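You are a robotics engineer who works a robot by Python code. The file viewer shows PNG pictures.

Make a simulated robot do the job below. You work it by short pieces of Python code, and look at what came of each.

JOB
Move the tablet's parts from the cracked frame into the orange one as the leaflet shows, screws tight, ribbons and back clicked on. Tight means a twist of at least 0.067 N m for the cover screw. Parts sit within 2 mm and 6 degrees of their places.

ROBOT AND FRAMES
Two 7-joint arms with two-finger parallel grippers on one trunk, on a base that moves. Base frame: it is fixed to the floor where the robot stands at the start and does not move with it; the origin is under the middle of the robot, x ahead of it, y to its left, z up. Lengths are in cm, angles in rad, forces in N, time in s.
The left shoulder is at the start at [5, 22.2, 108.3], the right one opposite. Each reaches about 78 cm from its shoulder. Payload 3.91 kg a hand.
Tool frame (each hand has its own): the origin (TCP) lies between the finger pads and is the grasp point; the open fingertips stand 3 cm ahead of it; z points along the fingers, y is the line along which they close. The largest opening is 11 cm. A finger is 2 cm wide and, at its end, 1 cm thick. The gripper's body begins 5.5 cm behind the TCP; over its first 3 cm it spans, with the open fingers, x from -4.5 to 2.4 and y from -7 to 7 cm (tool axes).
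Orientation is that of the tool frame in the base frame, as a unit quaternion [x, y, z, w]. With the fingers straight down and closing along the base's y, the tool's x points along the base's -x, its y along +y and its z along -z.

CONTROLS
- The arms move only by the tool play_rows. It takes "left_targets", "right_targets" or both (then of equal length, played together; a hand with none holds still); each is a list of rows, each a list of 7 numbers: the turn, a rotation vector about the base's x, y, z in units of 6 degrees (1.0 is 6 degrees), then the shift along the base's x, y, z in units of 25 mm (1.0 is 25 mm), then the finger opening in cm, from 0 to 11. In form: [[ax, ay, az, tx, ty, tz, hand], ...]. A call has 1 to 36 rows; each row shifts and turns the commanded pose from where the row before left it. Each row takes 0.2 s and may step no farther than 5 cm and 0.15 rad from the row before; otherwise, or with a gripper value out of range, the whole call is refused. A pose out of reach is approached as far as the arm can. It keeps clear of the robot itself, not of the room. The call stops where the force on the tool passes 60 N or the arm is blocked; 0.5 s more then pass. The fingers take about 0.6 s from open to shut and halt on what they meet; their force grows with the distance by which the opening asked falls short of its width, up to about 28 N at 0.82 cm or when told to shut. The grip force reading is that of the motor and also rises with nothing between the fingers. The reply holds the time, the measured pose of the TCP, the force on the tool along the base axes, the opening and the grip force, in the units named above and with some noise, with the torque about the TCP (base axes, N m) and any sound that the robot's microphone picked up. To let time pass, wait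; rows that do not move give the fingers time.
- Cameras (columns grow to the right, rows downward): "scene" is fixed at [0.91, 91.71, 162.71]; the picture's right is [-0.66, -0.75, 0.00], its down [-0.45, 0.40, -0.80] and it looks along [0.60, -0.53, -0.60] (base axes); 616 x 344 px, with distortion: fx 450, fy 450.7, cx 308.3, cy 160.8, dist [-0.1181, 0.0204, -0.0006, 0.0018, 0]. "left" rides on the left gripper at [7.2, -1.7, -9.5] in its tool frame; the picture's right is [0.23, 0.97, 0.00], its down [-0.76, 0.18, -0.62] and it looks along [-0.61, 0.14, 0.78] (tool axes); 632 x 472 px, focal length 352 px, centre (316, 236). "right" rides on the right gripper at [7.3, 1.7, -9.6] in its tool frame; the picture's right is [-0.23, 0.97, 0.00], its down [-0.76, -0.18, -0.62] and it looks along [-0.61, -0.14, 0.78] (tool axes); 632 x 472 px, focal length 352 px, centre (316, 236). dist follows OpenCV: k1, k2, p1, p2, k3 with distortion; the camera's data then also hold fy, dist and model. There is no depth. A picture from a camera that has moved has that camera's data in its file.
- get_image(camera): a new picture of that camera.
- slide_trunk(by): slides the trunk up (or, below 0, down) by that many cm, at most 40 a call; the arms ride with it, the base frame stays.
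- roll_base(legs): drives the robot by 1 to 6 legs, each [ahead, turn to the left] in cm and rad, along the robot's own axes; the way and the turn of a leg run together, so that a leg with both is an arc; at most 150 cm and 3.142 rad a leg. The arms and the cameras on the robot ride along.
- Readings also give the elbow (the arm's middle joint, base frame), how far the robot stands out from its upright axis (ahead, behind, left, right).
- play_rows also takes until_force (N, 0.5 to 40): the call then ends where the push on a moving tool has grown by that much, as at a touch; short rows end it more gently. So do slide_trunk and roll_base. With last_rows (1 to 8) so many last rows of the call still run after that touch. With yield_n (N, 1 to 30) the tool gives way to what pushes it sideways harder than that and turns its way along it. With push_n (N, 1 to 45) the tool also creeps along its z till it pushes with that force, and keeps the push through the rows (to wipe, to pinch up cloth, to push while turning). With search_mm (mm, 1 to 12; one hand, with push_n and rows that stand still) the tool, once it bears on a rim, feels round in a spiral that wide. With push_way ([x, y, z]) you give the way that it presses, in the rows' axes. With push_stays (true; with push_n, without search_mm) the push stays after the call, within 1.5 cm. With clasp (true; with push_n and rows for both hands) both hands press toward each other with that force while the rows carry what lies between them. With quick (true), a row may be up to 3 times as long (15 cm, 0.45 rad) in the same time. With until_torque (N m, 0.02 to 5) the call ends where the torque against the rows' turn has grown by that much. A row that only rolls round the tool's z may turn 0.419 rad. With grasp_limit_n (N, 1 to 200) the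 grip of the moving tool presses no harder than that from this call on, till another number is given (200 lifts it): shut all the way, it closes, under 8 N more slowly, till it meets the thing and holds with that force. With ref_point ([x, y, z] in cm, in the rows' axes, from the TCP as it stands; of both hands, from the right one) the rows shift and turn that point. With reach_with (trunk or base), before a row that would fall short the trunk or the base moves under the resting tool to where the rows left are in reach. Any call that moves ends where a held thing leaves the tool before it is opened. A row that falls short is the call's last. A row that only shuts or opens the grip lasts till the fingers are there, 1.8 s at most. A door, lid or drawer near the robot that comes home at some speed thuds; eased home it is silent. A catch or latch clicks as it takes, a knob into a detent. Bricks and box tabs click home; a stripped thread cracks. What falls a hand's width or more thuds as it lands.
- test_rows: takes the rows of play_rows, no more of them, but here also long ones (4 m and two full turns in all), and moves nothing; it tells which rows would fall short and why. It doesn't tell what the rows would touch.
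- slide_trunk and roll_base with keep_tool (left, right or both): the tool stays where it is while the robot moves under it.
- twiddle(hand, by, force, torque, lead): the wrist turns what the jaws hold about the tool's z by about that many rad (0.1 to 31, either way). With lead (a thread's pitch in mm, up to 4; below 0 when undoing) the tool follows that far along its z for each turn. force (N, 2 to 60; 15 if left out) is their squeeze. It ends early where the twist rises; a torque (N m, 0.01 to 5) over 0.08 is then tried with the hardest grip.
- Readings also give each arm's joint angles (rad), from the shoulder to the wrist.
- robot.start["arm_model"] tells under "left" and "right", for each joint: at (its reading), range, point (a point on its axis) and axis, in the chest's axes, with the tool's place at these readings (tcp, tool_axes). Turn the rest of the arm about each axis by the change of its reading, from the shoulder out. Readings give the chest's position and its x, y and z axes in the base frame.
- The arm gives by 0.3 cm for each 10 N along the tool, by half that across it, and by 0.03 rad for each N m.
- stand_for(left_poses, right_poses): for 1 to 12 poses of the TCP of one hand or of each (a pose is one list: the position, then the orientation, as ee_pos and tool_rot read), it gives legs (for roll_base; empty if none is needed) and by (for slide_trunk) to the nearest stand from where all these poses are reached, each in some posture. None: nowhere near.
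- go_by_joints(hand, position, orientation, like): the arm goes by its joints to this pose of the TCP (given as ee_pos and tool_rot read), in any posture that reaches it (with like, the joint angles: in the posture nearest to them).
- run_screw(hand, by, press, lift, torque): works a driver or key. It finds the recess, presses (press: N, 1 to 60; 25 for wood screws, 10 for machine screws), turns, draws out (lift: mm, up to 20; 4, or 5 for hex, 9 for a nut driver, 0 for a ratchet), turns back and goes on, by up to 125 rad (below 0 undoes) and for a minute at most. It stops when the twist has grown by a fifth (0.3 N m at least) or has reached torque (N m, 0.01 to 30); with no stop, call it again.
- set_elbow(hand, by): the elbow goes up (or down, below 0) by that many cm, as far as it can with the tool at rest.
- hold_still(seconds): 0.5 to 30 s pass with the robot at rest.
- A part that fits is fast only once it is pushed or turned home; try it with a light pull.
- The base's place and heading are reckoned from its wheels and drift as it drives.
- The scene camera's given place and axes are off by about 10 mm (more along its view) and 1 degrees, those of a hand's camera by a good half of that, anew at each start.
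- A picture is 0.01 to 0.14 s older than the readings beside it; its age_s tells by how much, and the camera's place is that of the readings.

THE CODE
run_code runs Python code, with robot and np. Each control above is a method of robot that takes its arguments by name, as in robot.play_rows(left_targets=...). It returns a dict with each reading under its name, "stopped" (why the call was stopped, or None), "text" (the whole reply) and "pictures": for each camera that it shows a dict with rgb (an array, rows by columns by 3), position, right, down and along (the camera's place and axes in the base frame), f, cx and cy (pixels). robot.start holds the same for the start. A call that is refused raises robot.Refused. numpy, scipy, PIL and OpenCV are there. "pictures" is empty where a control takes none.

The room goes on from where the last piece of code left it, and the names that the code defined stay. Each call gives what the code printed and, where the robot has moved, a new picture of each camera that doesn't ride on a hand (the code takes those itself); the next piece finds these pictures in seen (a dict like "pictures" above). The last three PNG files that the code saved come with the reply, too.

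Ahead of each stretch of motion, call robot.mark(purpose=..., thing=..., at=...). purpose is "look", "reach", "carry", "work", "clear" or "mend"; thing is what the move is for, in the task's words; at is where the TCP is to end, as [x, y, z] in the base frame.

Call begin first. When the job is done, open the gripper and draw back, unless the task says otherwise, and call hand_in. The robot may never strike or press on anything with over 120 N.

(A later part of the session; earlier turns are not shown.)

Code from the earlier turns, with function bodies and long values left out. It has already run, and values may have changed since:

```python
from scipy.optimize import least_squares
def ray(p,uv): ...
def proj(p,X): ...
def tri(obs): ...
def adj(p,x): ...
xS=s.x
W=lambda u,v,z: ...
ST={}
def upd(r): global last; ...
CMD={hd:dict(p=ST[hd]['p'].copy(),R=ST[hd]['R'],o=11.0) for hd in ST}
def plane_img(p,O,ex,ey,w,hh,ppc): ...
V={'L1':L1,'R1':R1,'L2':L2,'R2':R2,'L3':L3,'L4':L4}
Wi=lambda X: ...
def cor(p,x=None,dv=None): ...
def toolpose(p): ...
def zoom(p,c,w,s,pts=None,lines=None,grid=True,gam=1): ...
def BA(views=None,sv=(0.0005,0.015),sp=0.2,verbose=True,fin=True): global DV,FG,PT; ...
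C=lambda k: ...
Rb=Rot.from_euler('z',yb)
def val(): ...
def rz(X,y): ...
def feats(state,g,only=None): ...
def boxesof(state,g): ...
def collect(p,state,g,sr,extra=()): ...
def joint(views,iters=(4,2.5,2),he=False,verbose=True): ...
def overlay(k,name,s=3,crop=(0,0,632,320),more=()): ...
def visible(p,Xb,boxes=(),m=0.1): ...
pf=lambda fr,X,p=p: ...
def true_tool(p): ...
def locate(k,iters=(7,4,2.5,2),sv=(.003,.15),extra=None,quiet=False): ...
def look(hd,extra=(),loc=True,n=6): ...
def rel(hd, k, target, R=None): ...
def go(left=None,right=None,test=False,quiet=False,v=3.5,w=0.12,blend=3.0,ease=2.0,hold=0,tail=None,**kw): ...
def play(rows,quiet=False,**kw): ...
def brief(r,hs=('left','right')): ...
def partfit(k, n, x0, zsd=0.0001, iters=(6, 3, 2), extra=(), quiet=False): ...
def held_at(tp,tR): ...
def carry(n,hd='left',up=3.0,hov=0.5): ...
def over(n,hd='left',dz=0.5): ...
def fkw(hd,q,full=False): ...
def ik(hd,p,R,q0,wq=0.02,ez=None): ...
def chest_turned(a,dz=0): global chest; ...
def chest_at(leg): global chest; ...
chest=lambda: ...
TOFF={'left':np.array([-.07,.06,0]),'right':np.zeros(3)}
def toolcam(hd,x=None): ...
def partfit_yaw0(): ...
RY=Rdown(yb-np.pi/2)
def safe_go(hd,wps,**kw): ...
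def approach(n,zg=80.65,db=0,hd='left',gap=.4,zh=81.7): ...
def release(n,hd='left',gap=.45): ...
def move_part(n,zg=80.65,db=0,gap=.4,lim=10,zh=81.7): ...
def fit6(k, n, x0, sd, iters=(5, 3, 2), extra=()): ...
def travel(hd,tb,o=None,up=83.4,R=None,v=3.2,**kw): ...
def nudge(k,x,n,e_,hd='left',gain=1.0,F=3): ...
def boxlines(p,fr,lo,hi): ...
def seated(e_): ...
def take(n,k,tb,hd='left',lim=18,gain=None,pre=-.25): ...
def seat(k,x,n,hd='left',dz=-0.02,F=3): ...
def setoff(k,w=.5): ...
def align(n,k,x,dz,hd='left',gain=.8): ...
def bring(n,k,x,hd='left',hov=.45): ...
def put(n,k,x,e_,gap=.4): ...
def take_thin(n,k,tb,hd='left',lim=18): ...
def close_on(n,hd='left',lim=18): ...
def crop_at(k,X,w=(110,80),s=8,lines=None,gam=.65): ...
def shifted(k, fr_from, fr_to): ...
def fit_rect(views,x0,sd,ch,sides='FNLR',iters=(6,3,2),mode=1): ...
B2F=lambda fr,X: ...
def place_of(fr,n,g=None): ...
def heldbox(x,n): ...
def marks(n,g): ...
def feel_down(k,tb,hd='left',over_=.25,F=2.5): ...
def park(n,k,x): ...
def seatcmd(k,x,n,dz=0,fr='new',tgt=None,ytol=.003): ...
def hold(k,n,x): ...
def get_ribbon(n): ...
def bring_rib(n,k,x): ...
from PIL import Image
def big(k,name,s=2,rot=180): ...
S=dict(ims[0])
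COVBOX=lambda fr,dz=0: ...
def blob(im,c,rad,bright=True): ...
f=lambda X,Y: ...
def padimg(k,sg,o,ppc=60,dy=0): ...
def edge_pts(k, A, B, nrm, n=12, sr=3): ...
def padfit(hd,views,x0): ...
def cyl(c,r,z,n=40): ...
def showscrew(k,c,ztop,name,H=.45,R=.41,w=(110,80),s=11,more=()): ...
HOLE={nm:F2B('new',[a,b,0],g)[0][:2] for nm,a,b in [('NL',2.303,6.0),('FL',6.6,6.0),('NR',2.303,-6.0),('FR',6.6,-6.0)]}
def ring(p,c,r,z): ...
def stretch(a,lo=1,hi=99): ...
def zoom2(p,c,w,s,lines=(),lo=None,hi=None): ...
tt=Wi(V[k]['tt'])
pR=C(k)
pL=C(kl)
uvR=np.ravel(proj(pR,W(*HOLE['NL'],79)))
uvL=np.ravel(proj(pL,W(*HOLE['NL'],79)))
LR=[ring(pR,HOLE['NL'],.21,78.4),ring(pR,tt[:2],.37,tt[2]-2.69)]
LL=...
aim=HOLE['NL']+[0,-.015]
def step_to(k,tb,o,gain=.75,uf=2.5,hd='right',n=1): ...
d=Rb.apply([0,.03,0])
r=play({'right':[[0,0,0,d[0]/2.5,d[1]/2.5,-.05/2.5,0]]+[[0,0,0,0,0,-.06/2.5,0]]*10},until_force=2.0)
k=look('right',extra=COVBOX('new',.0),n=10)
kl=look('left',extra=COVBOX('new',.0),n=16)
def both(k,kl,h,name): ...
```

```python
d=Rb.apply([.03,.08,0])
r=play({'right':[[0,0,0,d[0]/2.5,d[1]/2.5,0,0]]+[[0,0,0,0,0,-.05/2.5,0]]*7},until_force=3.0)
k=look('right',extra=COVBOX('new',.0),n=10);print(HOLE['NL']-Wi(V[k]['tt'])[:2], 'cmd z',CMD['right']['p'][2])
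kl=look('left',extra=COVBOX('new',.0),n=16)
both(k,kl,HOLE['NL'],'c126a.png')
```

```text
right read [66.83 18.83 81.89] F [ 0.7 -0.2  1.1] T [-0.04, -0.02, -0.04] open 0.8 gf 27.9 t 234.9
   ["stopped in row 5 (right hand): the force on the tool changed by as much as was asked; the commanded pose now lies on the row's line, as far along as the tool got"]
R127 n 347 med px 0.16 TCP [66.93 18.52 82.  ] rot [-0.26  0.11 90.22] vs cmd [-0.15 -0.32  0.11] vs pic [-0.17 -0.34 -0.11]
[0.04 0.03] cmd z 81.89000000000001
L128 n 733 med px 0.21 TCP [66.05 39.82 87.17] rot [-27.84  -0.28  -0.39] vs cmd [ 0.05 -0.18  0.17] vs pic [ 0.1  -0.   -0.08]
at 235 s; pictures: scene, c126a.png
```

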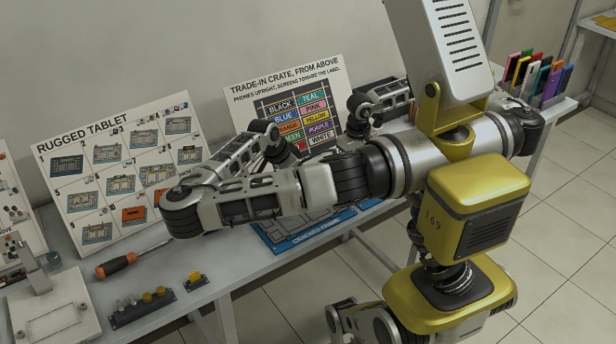

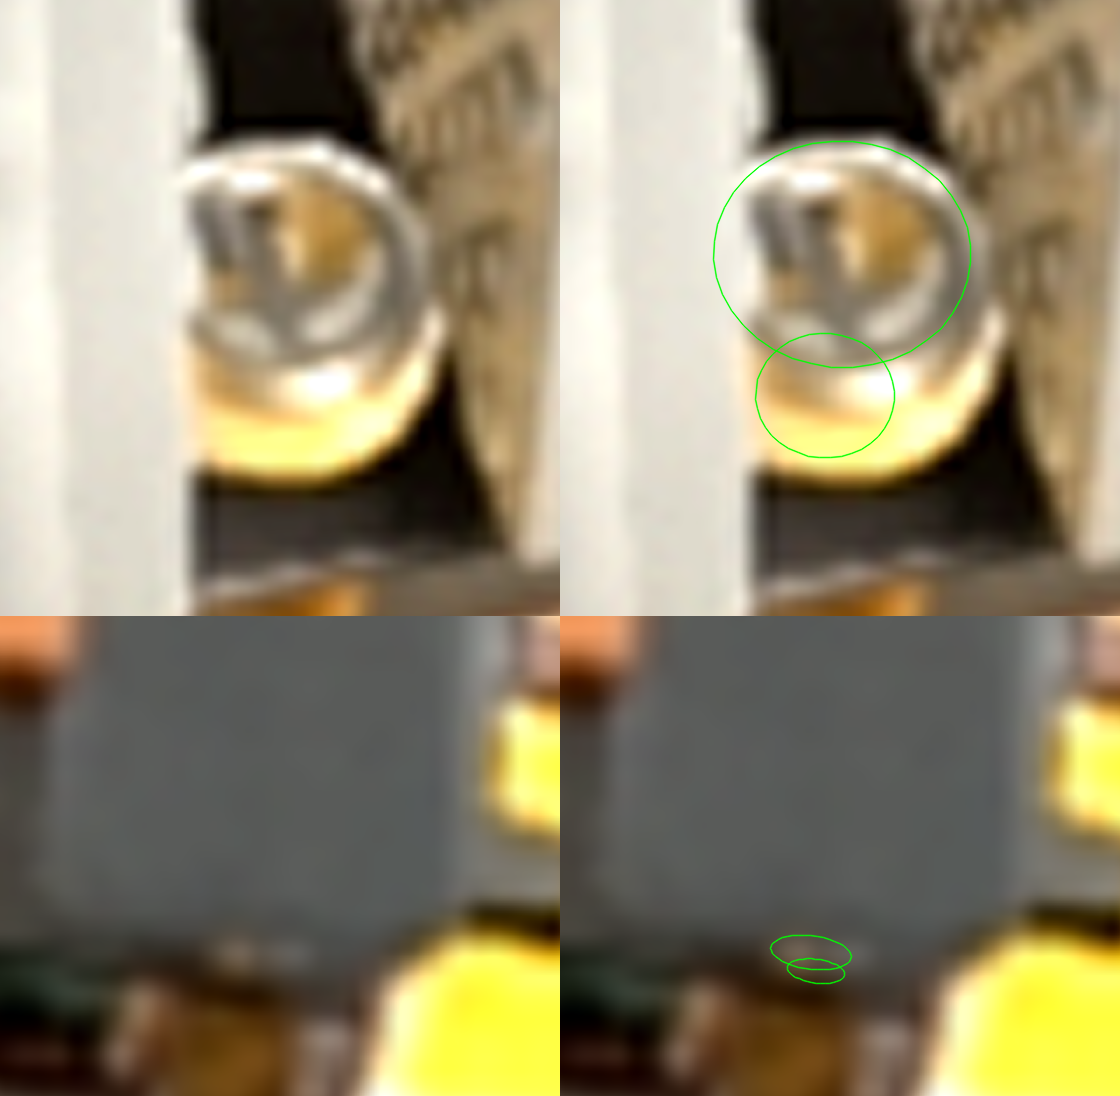

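```python
from scipy.optimize import minimize
un=lambda X,Y:np.array([632-X/2-.5,472-Y/2-.5])
locate('L1',quiet=True)
prs=[(un(418,637),un(994,652)),(un(594,606),un(1208,686)),(un(494,497),un(1168,532)),(un(503,545),un(1149,585))]
for a,b in prs:
    X,e=tri([(C('R1'),a),(C('L1'),b)]);print(Wi(X),np.round(e,2))
def cardimg(k,x,ppc=14,s0=2,s1=16,v0=8,v1=24):
    u0,lean,yaw=x;ey=np.array([np.sin(yaw),-np.cos(yaw),0]);up=np.array([np.sin(lean)*np.cos(yaw),np.sin(lean)*np.sin(yaw),np.cos(lean)])
    O=np.array([u0,16,76.1])+ey*(16-v1)+up*s1
    return plane_img(C(k),Rb.apply(O),Rb.apply(ey),Rb.apply(-up),v1-v0,s1-s0,ppc)
pS=adj(S,xS)
for nm,uv in [('TL',(223.5,87)),('TR',(342,54)),('BL',(253.5,189.5))]: 
    d=ray(pS,uv)[0];print(nm,[Wi(pS['position']+d*t).round(1).tolist() for t in (100,110,120,130)])
```

```text
[80.16 30.33 78.55] [0.44 0.44]
[80.21 19.49 79.  ] [0.04 0.04]
[84.68 24.27 85.76] [0.08 0.08]
[82.88 24.26 83.39] [0.08 0.08]
TL [[69.0, 59.8, 116.2], [77.2, 56.4, 111.5], [85.3, 53.0, 106.8], [93.5, 49.7, 102.1]]
TR [[58.2, 36.1, 122.1], [65.3, 30.3, 118.0], [72.4, 24.6, 113.9], [79.5, 18.8, 109.8]]
BL [[55.4, 61.1, 97.3], [62.2, 57.8, 90.7], [69.0, 54.6, 84.1], [75.8, 51.3, 77.6]]
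at 235 s; pictures: none, as the robot has not moved
```

```python
print(ST['right']['q'])
robot.mark(purpose='work',thing='screw',at=W(*HOLE['NL'],81.5).tolist())
d=Rb.apply([.035,.025,0])
def roll(ang,n,dz=0,d=(0,0,0),o=0,**kw):
    rows=[[0,0,-ang/n/np.radians(6),0,0,dz/n/2.5,o] for i in range(n)]
    rows[0][3]+=d[0]/2.5;rows[0][4]+=d[1]/2.5;rows[0][5]+=d[2]/2.5
    return play({'right':rows},**kw)
r=roll(np.pi/2,8,dz=-.02,d=(d[0],d[1],-.05),until_torque=.12)
k=look('right',extra=COVBOX('new',.0),n=10);print(HOLE['NL']-Wi(V[k]['tt'])[:2], 'cmd z',CMD['right']['p'][2])
kl=look('left',extra=COVBOX('new',.0),n=16)
both(k,kl,HOLE['NL'],'c127a.png');overlay(k,'c127b.png',2)
```

```text
[ 1.54  0.26 -1.77  1.76 -1.65  1.38 -1.84]
right read [66.85 18.83 81.9 ] F [ 0.3  0.1 -0.9] T [0.02, 0.0, 0.0] open 0.8 gf 28.5 t 237.1
R129 n 178 med px 0.2 TCP [66.89 18.55 81.96] rot [-0.08  0.39  0.  ] vs cmd [-0.23 -0.31  0.14] vs pic [-0.18 -0.42 -0.1 ]
[ 0.08 -0.  ] cmd z 81.82000000000004
L130 n 721 med px 0.22 TCP [66.06 39.82 87.17] rot [-27.84  -0.27  -0.39] vs cmd [ 0.06 -0.18  0.17] vs pic [ 0.1  -0.   -0.09]
at 237 s; pictures: scene, c127a.png, c127b.png
```

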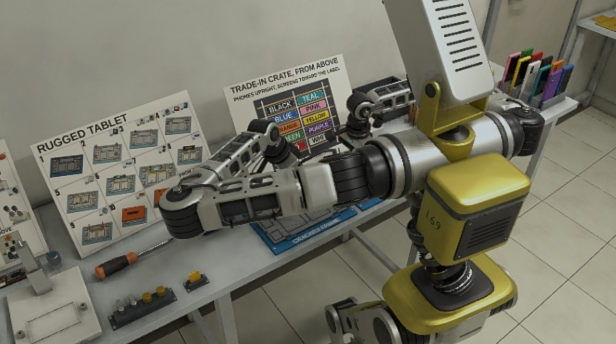

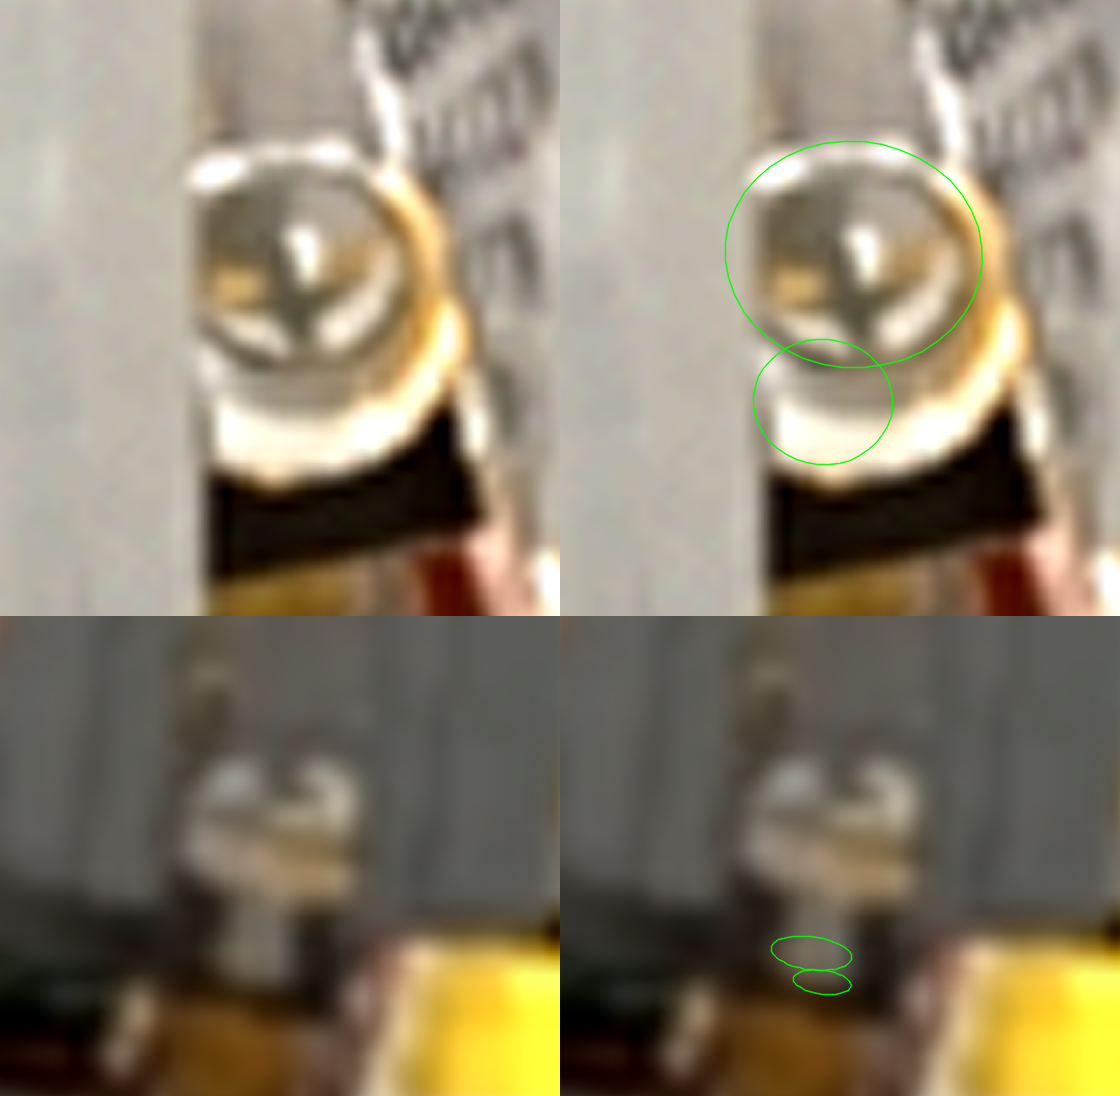

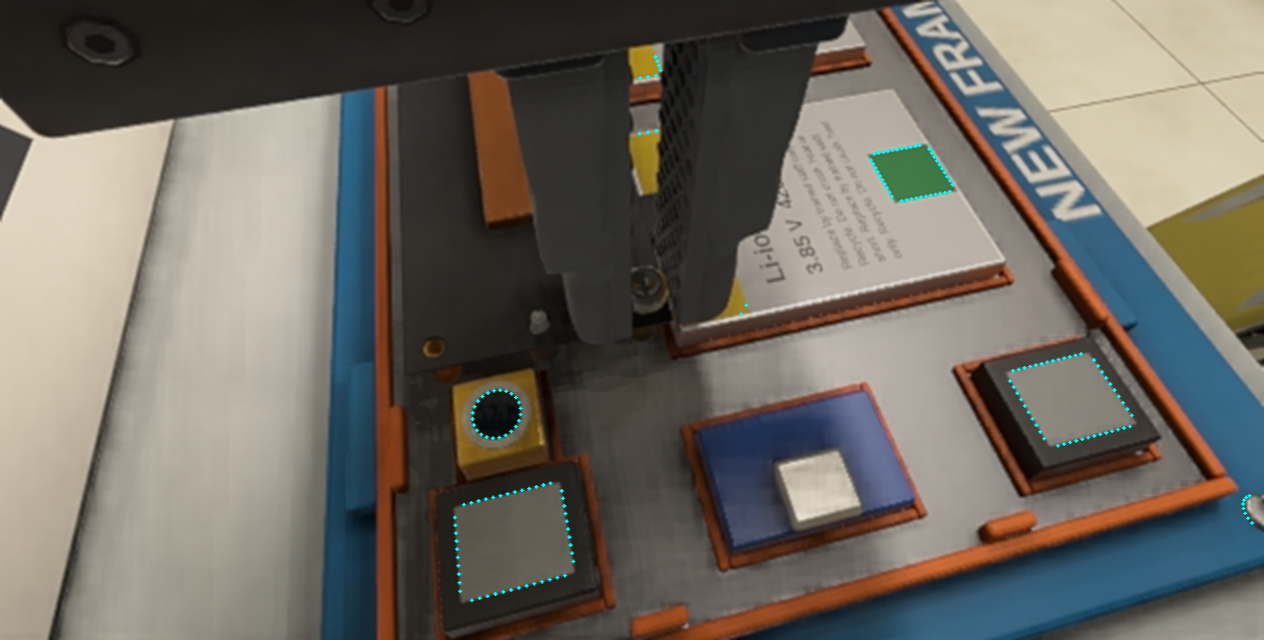

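```python
d=Rb.apply([.04,0,0])
r=roll(2.75,12,d=d,until_torque=.12,push_n=3)
print(r['text'])
k=look('right',extra=COVBOX('new',.0),n=10);print(HOLE['NL']-Wi(V[k]['tt'])[:2], 'cmd z',CMD['right']['p'][2])
kl=look('left',extra=COVBOX('new',.0),n=16)
both(k,kl,HOLE['NL'],'c128a.png');overlay(k,'c128b.png',2)
```

```text
right read [66.94 18.82 81.83] F [ 0.3 -0.5  0.4] T [0.02, 0.02, -0.01] open 0.8 gf 28.1 t 240.1
clock: 240.1
left_ee_pos: [70.66, 31.19, 87.25]
left_tool_rot: [0.731, 0.639, -0.178, 0.16]
left_wrist_force: [-0.2, 0.4, 0.5]
left_torque: [-0.01, 0.05, 0.0]
left_opening: 7.92
left_grasp_force: 0.0
left_joint angles: [0.895, 1.347, -1.009, 2.306, 1.621, -1.157, -0.503]
left_elbow: [60.76, 66.67, 103.69]
right_ee_pos: [68.81, 10.02, 81.83]
right_tool_rot: [0.796, -0.606, 0.001, -0.002]
right_wrist_force: [0.2, -0.5, 0.4]
right_torque: [0.02, 0.02, -0.01]
right_opening: 0.8
right_grasp_force: 28.1
right_joint angles: [1.36, 0.283, -1.578, 1.754, -1.785, 1.539, 2.447]
right_elbow: [55.16, -15.35, 102.09]
right joints allow a turn about the tool's z of: [0.524, -5.411]
trunk travel left (down, up): [-32.3, 15.9]
robot x, y, heading: [33.04, 22.49, -0.332]
stands out: [44.2, 29.3, 57.5, 33.5]
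chest position: [32.73, 22.42, 108.22]
chest axes: [[0.9456, -0.3253, 0.0], [0.3253, 0.9456, 0.0], [0.0, 0.0, 1.0]]
R131 n 210 med px 0.11 TCP [67.01 18.64 81.78] rot [  -0.08    0.58 -157.27] vs cmd [-0.15 -0.22 -0.04] vs pic [ 0.05 -0.29 -0.01]
[-0.05 -0.09] cmd z 81.82000000000004
L132 n 721 med px 0.23 TCP [66.06 39.82 87.17] rot [-27.85  -0.29  -0.39] vs cmd [ 0.06 -0.18  0.17] vs pic [ 0.1  -0.   -0.08]
at 240 s; pictures: scene, c128a.png, c128b.png
```

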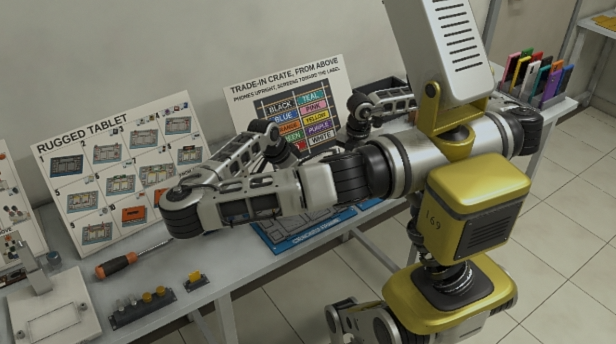

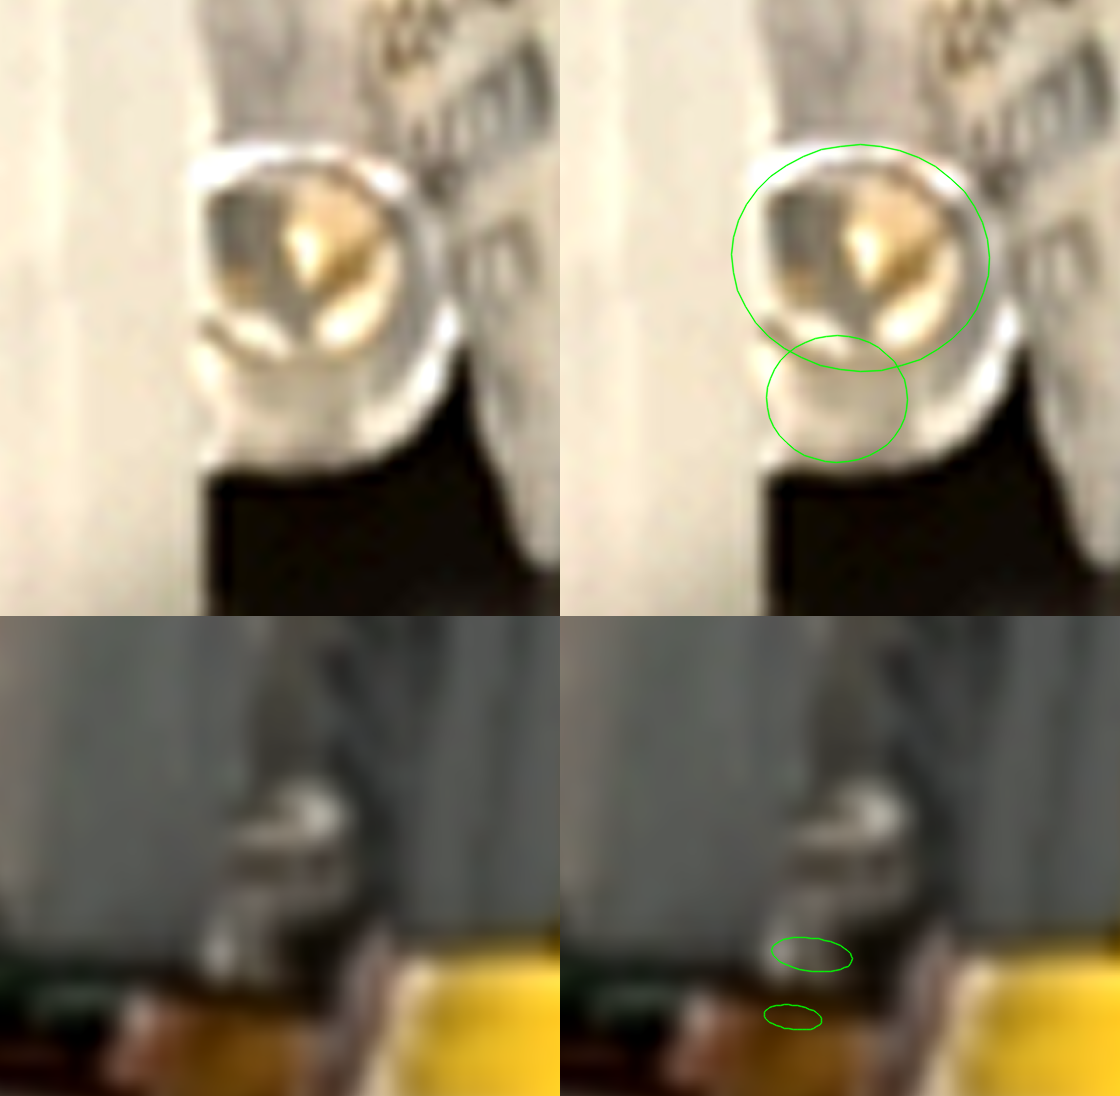

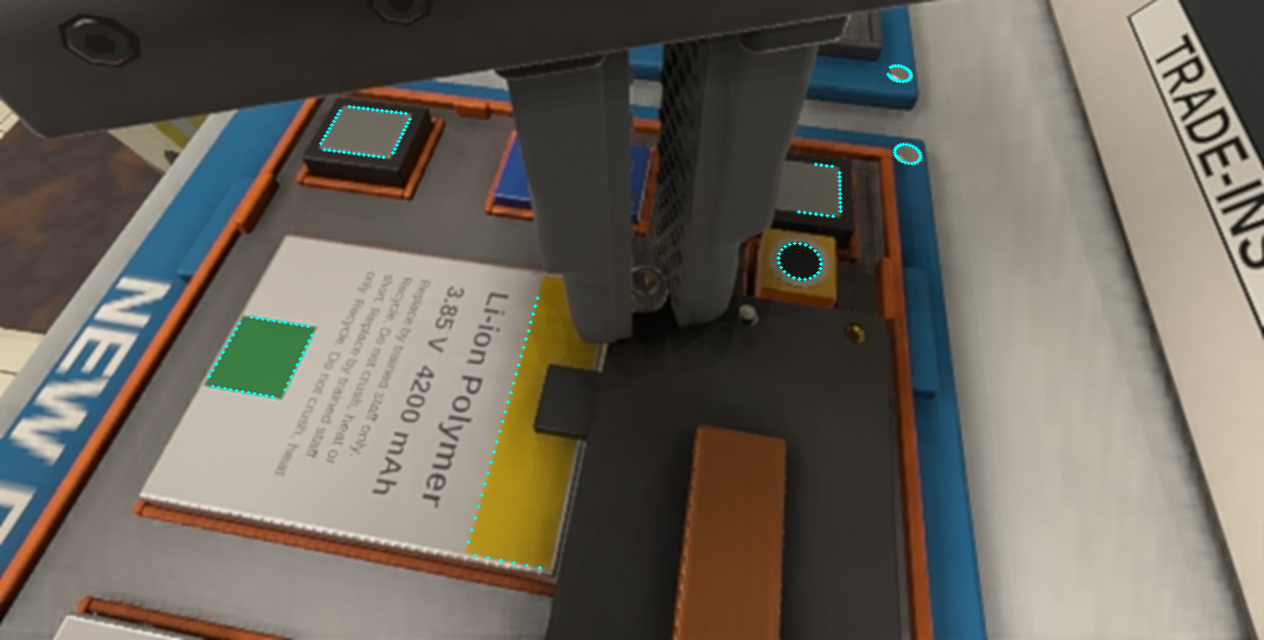

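```python
r=play({'right':[[0,0,0,0,0,.05/2.5,0]]*3+[[0,0,0,0,0,0,0]]*3})
k=look('right',extra=COVBOX('new',.0),n=8);print('cmd z',CMD['right']['p'][2]);print(r['text'][-600:])
```

```text
right read [66.97 18.69 81.9 ] F [ 0.3 -0.9  0.6] T [-0.02, 0.02, 0.0] open 0.8 gf 28.0 t 241.4
R133 n 165 med px 0.29 TCP [67.1  18.75 81.8 ] rot [  -1.57    3.03 -158.06] vs cmd [-0.06 -0.11 -0.17] vs pic [-0.   -0.2  -0.27]
cmd z 81.97000000000003
rot: [0.795, -0.607, 0.001, -0.002]
right_wrist_force: [0.2, -0.9, 0.6]
right_mean force: [-0.42, 0.03, -0.07]
right_torque: [-0.02, 0.02, 0.0]
right_opening: 0.8
right_grasp_force: 28.0
right_joint angles: [1.363, 0.283, -1.576, 1.756, -1.782, 1.543, 2.449]
right_elbow: [55.25, -15.36, 102.11]
right joints allow a turn about the tool's z of: [0.524, -5.411]
trunk travel left (down, up): [-32.3, 15.9]
robot x, y, heading: [33.04, 22.5, -0.332]
stands out: [44.2, 29.3, 57.5, 33.5]
chest position: [32.73, 22.43, 108.22]
chest axes: [[0.9456, -0.3253, 0.0], [0.3253, 0.9456, 0.0], [0.0, 0.0, 1.0]]
at 241 s; pictures: scene
```

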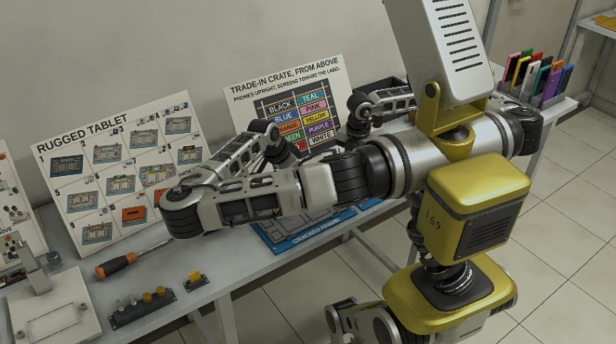

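```python
DV0={'left':np.zeros(6),'right':np.r_[0,0,0,Rb.apply([-.1,-.33,0])]}
def locate(k,iters=(6,4,2.5,2),sv=(.003,.15),extra=None,quiet=False,x0=None):
    g=val();p0=V[k];m=DV0[p0['hand']] if int(k[1:])>100 else np.zeros(6);x=m.copy() if x0 is None else x0.copy();p0.setdefault('cache',{})
    ex=p0.get('extra',()) if extra is None else extra
    for sr in iters:
        D=collect(cor(p0,None,x),p0['state'],g,sr,ex);Fs=feats(p0['state'],g,D)
        X=Rb.apply(np.vstack([Fs[key][0][D[key][0]] for key in D]));uv=np.vstack([d[1] for d in D.values()]);nn=np.vstack([d[2] for d in D.values()])
        f=lambda x:np.r_[((proj(cor(p0,None,x),X)-uv)*nn).sum(1)/.5,(x[:3]-m[:3])/sv[0],(x[3:]-m[3:])/sv[1]]
        s=least_squares(f,x,loss='cauchy',f_scale=max(1,sr/2.5));x=s.x
    DV[k]=x;tp,tR=true_tool(C(k));p0['tt']=tp;p0['tRR']=tR
    if not quiet: print(k,'n',len(X),'med px',(np.median(abs(s.fun[:-6]))*.5).round(2),'TCP',Wi(tp).round(3).tolist(),'rot',np.degrees(Wi((tR*RY.inv()).as_rotvec())),'vs cmd',Wi(tp-p0['cmd'][0]) if 'cmd' in p0 else '','vs pic',Wi(tp-toolpose(p0)[0]))
    return Wi(tp),tR
for kk in ['R124','R125','R127','R129','R131','R133']: locate(kk)
kl=look('left',extra=COVBOX('new',.0),n=16)
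uvL=np.ravel(proj(C(kl),W(*HOLE['NL'],79)))
Image.fromarray(np.vstack([np.hstack([zoom2(V[kk],uvL,(20,24),20,lo=20,hi=130) for kk in ['L130','L132',kl]]),np.hstack([zoom2(V[kk],(308,170),(40,44),10,lo=20,hi=130) for kk in ['R129','R131','R133']])])).save('c129a.png')
```

```text
R124 n 361 med px 0.18 TCP [66.962, 18.49, 82.217] rot [-0.18  0.1  90.18] vs cmd [-0.09 -0.24  0.04] vs pic [ 0.03 -0.23 -0.01]
R125 n 355 med px 0.17 TCP [66.928, 18.465, 81.998] rot [-0.25  0.07 90.2 ] vs cmd [-0.12 -0.3   0.03] vs pic [-0.18 -0.35 -0.1 ]
R127 n 347 med px 0.16 TCP [66.927, 18.522, 81.998] rot [-0.26  0.1  90.22] vs cmd [-0.15 -0.32  0.11] vs pic [-0.17 -0.34 -0.11]
R129 n 178 med px 0.2 TCP [66.886, 18.554, 81.96] rot [-0.07  0.38  0.  ] vs cmd [-0.23 -0.31  0.14] vs pic [-0.18 -0.42 -0.1 ]
R131 n 210 med px 0.11 TCP [67.01, 18.643, 81.781] rot [  -0.08    0.58 -157.27] vs cmd [-0.15 -0.22 -0.04] vs pic [ 0.05 -0.29 -0.01]
R133 n 211 med px 0.12 TCP [67.01, 18.648, 81.989] rot [  -0.05    0.58 -157.34] vs cmd [-0.15 -0.22  0.02] vs pic [-0.09 -0.3  -0.08]
L134 n 720 med px 0.23 TCP [66.059, 39.821, 87.171] rot [-27.85  -0.28  -0.39] vs cmd [ 0.06 -0.18  0.17] vs pic [ 0.1  -0.   -0.09]
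at 241 s; pictures: c129a.png
```

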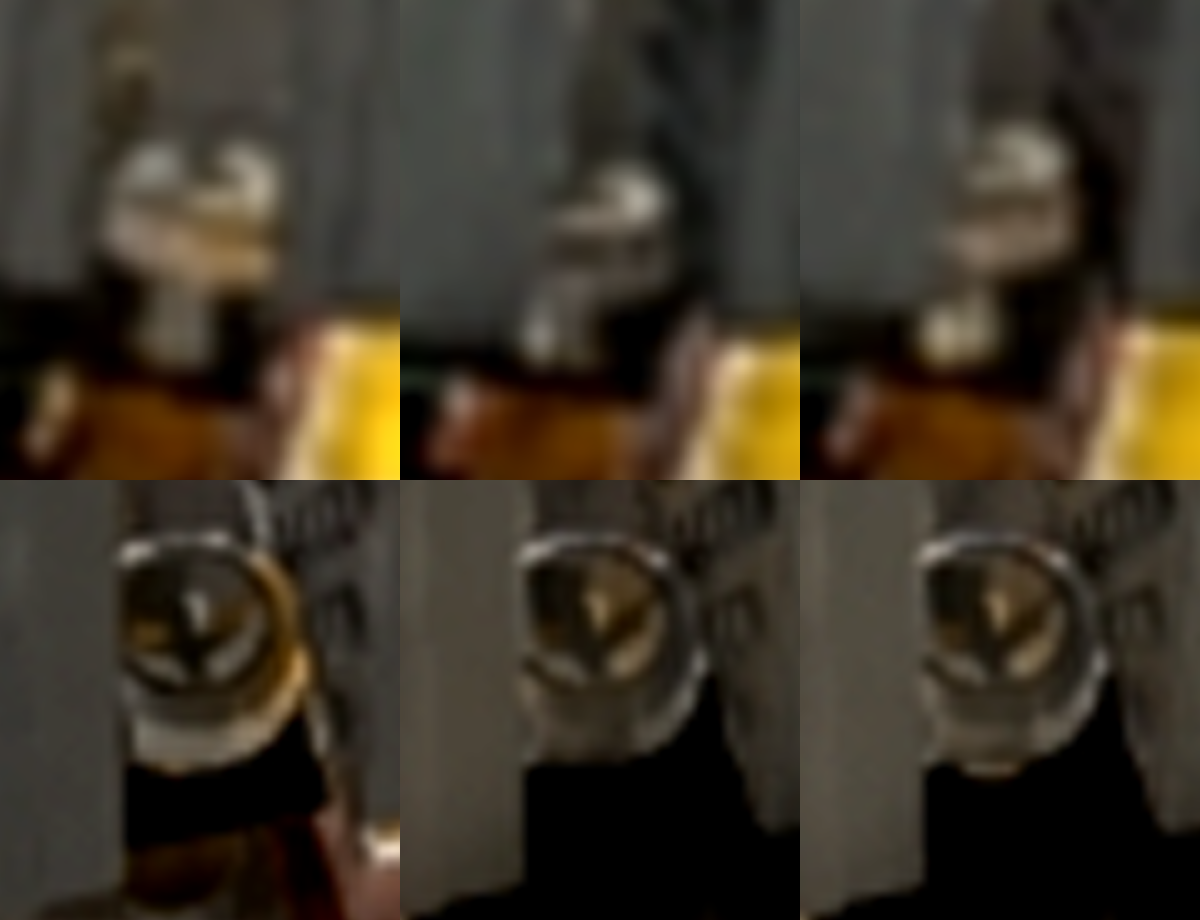

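```python
robot.mark(purpose='work',thing='screw',at=W(*HOLE['NL'],81.5).tolist())
r=play({'right':[[0,0,0,0,0,-.07/2.5,0]]*6},until_force=2.5)
k=look('right',extra=COVBOX('new',.0),n=8);print('cmd z',CMD['right']['p'][2])
kl=look('left',extra=COVBOX('new',.0),n=16);kl1=kl
r=roll(-4.29,14,push_n=2)
k=look('right',extra=COVBOX('new',.0),n=8);print(ST['right']['q'])
kl=look('left',extra=COVBOX('new',.0),n=16)
Image.fromarray(np.vstack([np.hstack([zoom2(V[kk],uvL,(20,24),20,lo=20,hi=130) for kk in ['L128',kl1,kl]]),np.hstack([zoom2(V[kk],(308,170),(40,44),10,lo=20,hi=130) for kk in ['R127','R133',k]])])).save('c130a.png')
```

```text
right read [66.98 18.8  81.5 ] F [ 1.3 -1.2  1.2] T [-0.01, -0.01, 0.0] open 0.8 gf 27.7 t 242.8
R135 n 213 med px 0.12 TCP [66.967, 18.655, 81.583] rot [  -0.04    0.47 -157.33] vs cmd [-0.19 -0.21  0.03] vs pic [ 0.06 -0.2  -0.06]
cmd z 81.55000000000007
L136 n 722 med px 0.22 TCP [66.064, 39.814, 87.171] rot [-27.84  -0.28  -0.39] vs cmd [ 0.06 -0.19  0.17] vs pic [ 0.1  -0.   -0.09]
right read [66.77 18.78 81.46] F [-0.1 -1.6  0.2] T [-0.03, 0.05, -0.05] open 0.79 gf 27.9 t 246.1
R137 n 328 med px 0.18 TCP [66.878, 18.511, 81.428] rot [-0.13  0.16 88.28] vs cmd [-0.28 -0.36 -0.12] vs pic [-0.07 -0.36 -0.08]
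[ 1.5   0.27 -1.75  1.75 -1.67  1.4  -1.81]
L138 n 733 med px 0.23 TCP [66.048, 39.81, 87.176] rot [-27.83  -0.3   -0.39] vs cmd [ 0.05 -0.19  0.18] vs pic [ 0.11 -0.   -0.08]
at 246 s; pictures: scene, c130a.png
```

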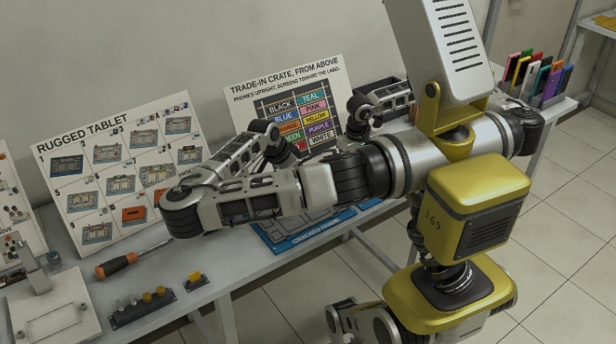

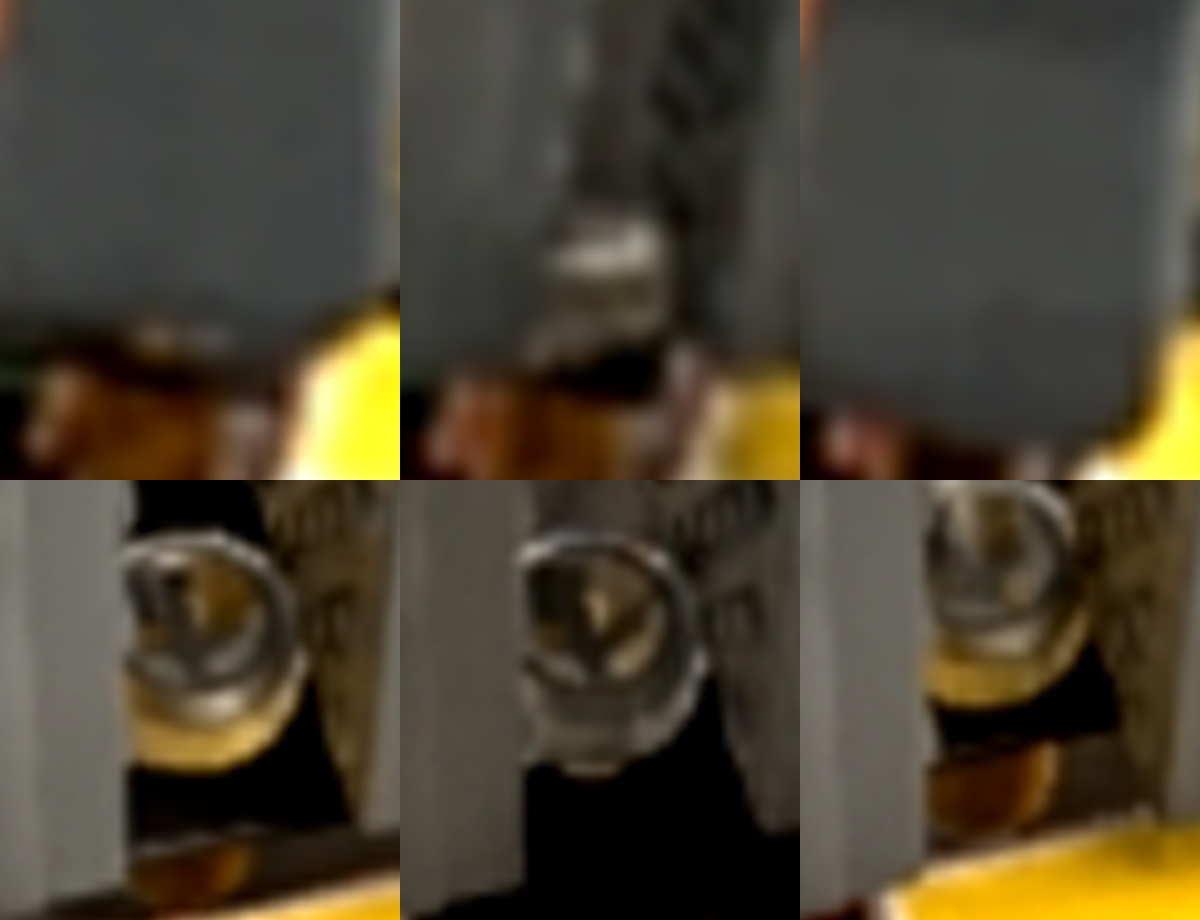

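```python
k=look('right',extra=COVBOX('new',.0),n=20)
def hl(kk,h,zt):
    p=C(kk);return [ring(p,h,.37,zt),ring(p,h,.45,zt-.45)]
Image.fromarray(np.vstack([np.hstack([zoom2(V[kk],(308,175),(40,56),10,lo=15,hi=140) for kk in ['R127','R133','R135',k]]),np.hstack([zoom2(V[kk],(308,175),(40,56),10,hl(kk,HOLE['NL'],zt),lo=15,hi=140) for kk,zt in [('R127',79.31),('R133',79.31),('R135',78.95),(k,79.15)]])])).save('c131a.png')
overlay(k,'c131b.png',2)
```

```text
R139 n 328 med px 0.17 TCP [66.878, 18.511, 81.428] rot [-0.13  0.16 88.28] vs cmd [-0.28 -0.36 -0.12] vs pic [-0.07 -0.36 -0.08]
at 246 s; pictures: c131a.png, c131b.png
```

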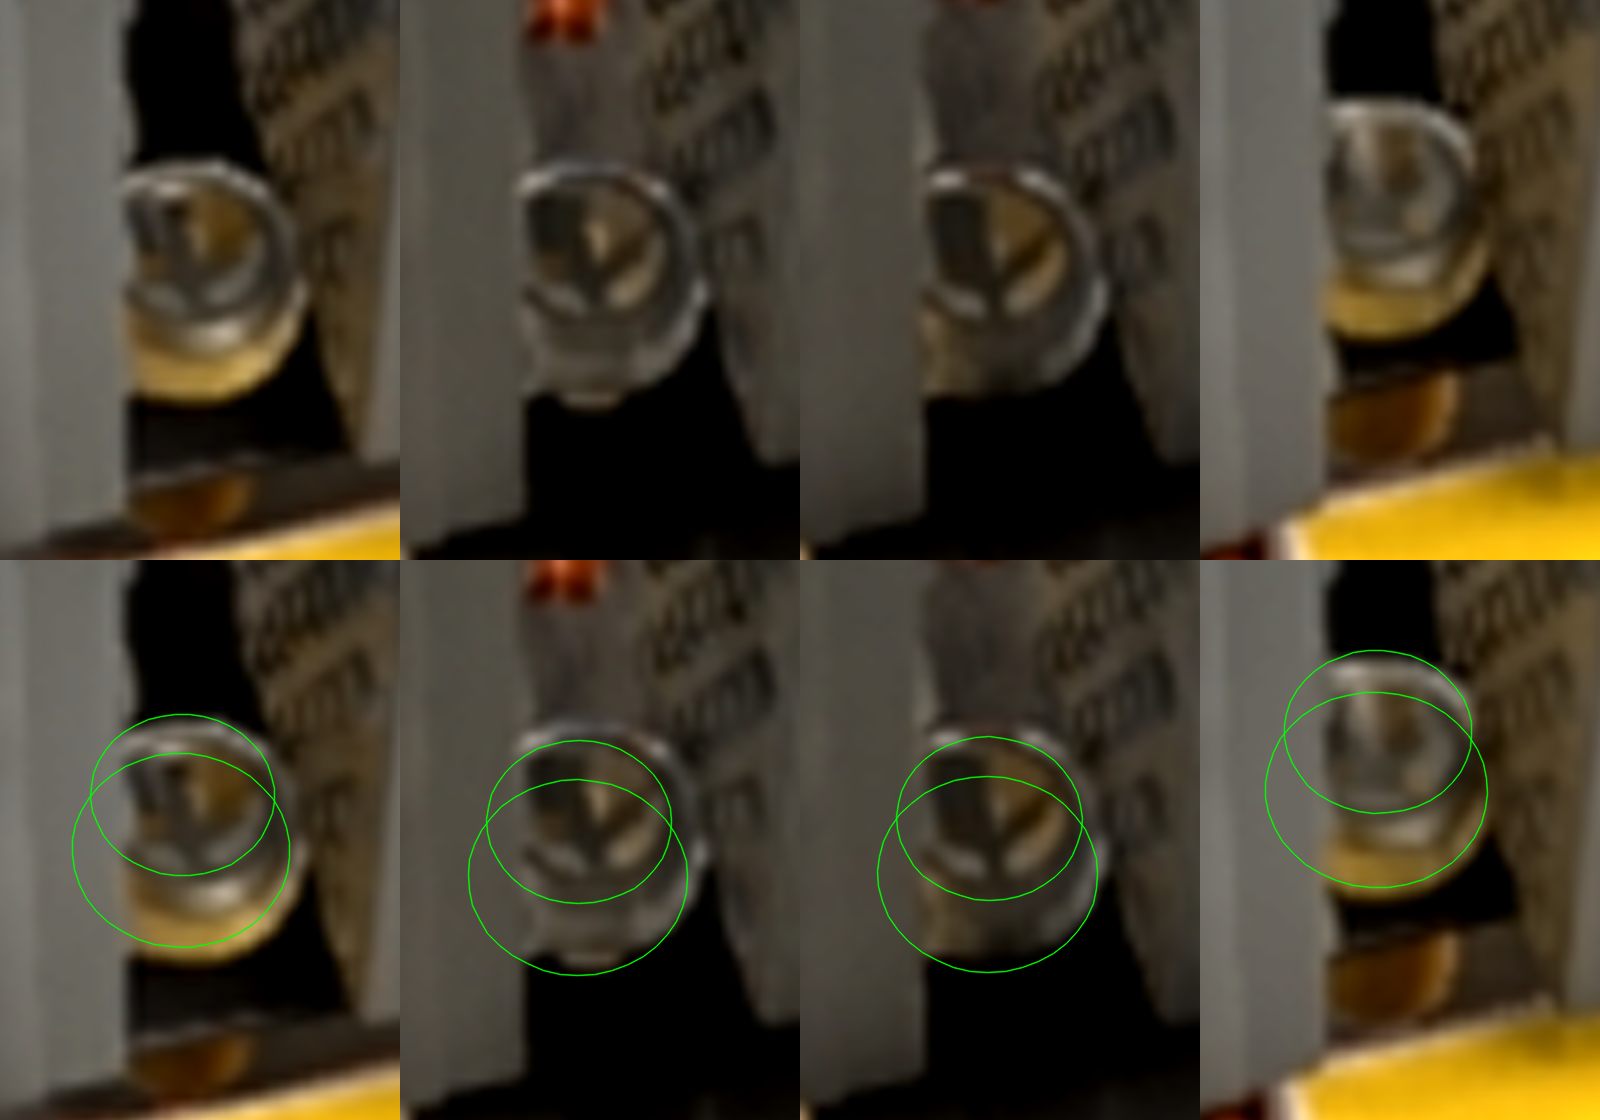

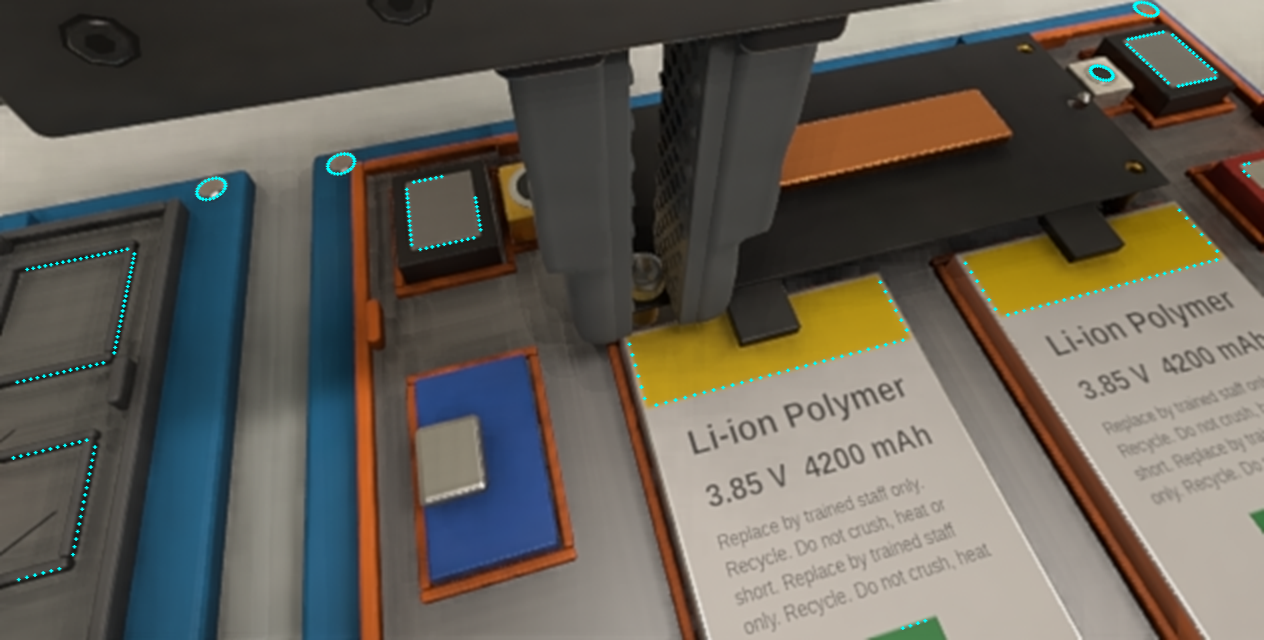

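```python
d=Rb.apply([.07,.03,0])
r=play({'right':[[0,0,0,0,0,0,1.7],[0,0,0,d[0]/2.5,d[1]/2.5,.28/2.5,1.7]]})
k=look('right',extra=COVBOX('new',.0),n=16)
Image.fromarray(np.hstack([zoom2(V[k],(308,175),(50,56),12,lo=15,hi=140),zoom2(V[k],(308,175),(50,56),12,hl(k,HOLE['NL'],79.05),lo=15,hi=140)])).save('c132a.png')
```

```text
right read [66.98 18.82 81.54] F [ 0.2  1.  -0.1] T [0.0, -0.01, -0.04] open 1.69 gf 0.0 t 246.9
R140 n 319 med px 0.14 TCP [67.009, 18.576, 81.652] rot [-0.15  0.2  88.39] vs cmd [-0.22 -0.32 -0.18] vs pic [-0.08 -0.3  -0.02]
at 247 s; pictures: scene, c132a.png
```

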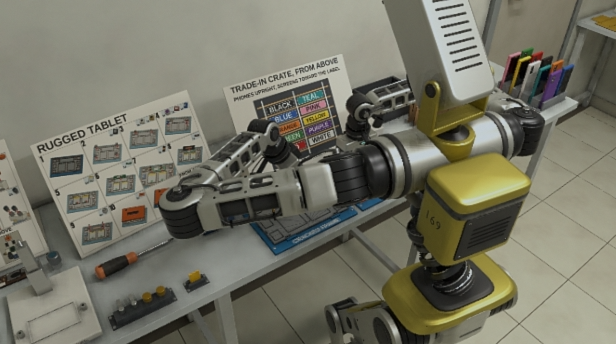

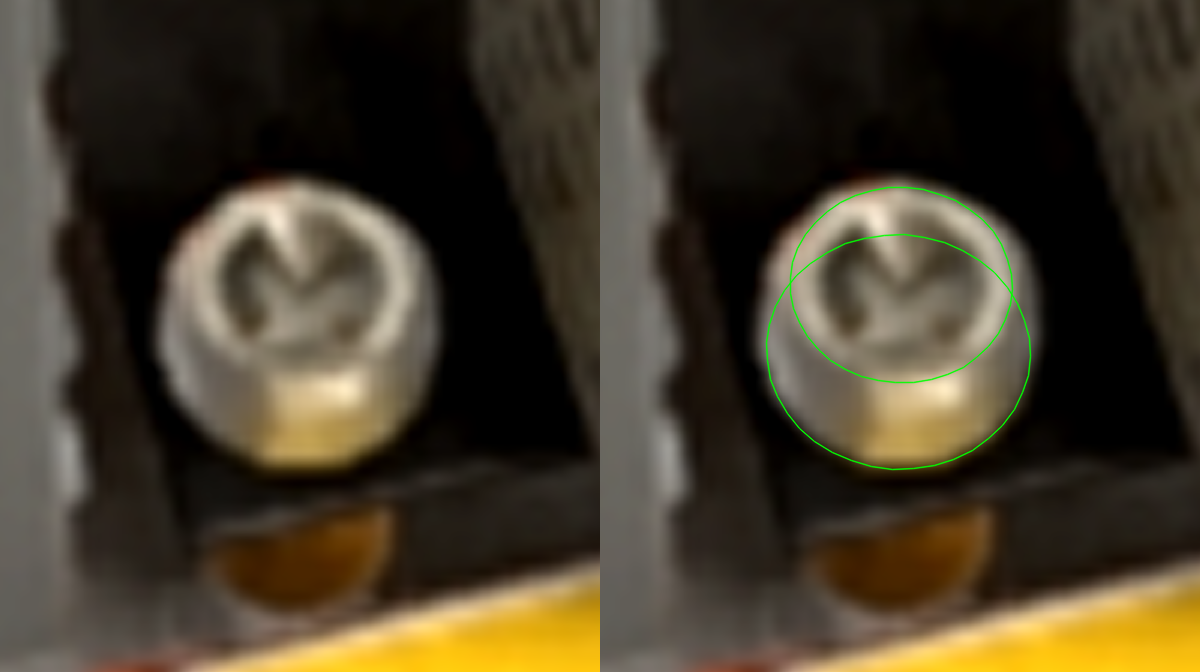

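```python
def resync(hd='right'):
    CMD[hd]['p']=ST[hd]['p'].copy();CMD[hd]['R']=ST[hd]['R'];CMD[hd]['o']=float(ST[hd]['o'])
robot.mark(purpose='work',thing='screw',at=W(*HOLE['NL'],81.5).tolist())
r=robot.twiddle(hand='right',by=7.0,force=28,torque=.09,lead=.5);upd(r);print(r['text']);resync()
k=look('right',extra=COVBOX('new',.0),n=16)
Image.fromarray(np.hstack([zoom2(V[k],(308,175),(50,56),12,lo=15,hi=140),zoom2(V[k],(308,175),(50,56),12,hl(k,HOLE['NL'],79.05),lo=15,hi=140)])).save('c133a.png')
```

```text
clock: 265.1
left_ee_pos: [70.65, 31.19, 87.25]
left_tool_rot: [0.731, 0.639, -0.178, 0.16]
left_wrist_force: [-0.3, 0.4, -0.5]
left_mean force: [-0.14, -0.17, 0.15]
left_torque: [-0.01, -0.01, -0.01]
left_opening: 7.92
left_grasp_force: 0.0
left_joint angles: [0.894, 1.346, -1.011, 2.306, 1.618, -1.154, -0.503]
left_elbow: [60.76, 66.67, 103.69]
right_ee_pos: [68.82, 9.96, 81.55]
right_tool_rot: [0.906, -0.422, 0.0, 0.004]
right_wrist_force: [-0.1, 0.8, 0.4]
right_mean force: [-0.15, 0.11, -0.02]
right_torque: [0.0, 0.01, -0.02]
right_opening: 1.45
right_grasp_force: 0.1
right_joint angles: [1.278, 0.274, -1.494, 1.744, -1.848, 1.621, 1.995]
right_elbow: [54.74, -14.89, 99.97]
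trunk travel left (down, up): [-32.3, 15.9]
robot x, y, heading: [33.04, 22.5, -0.332]
stands out: [46.1, 29.3, 57.5, 33.5]
chest position: [32.71, 22.51, 108.23]
chest axes: [[0.9456, -0.3253, 0.0], [0.3253, 0.9456, 0.0], [0.0, 0.0, 1.0]]
fingers rolled: 6.999
strokes: 3
R141 n 270 med px 0.14 TCP [66.995, 18.618, 81.619] rot [  -0.84   -0.06 -132.58] vs cmd [ 0.04 -0.15  0.07] vs pic [-0.02 -0.27 -0.04]
at 265 s; pictures: scene, c133a.png
```

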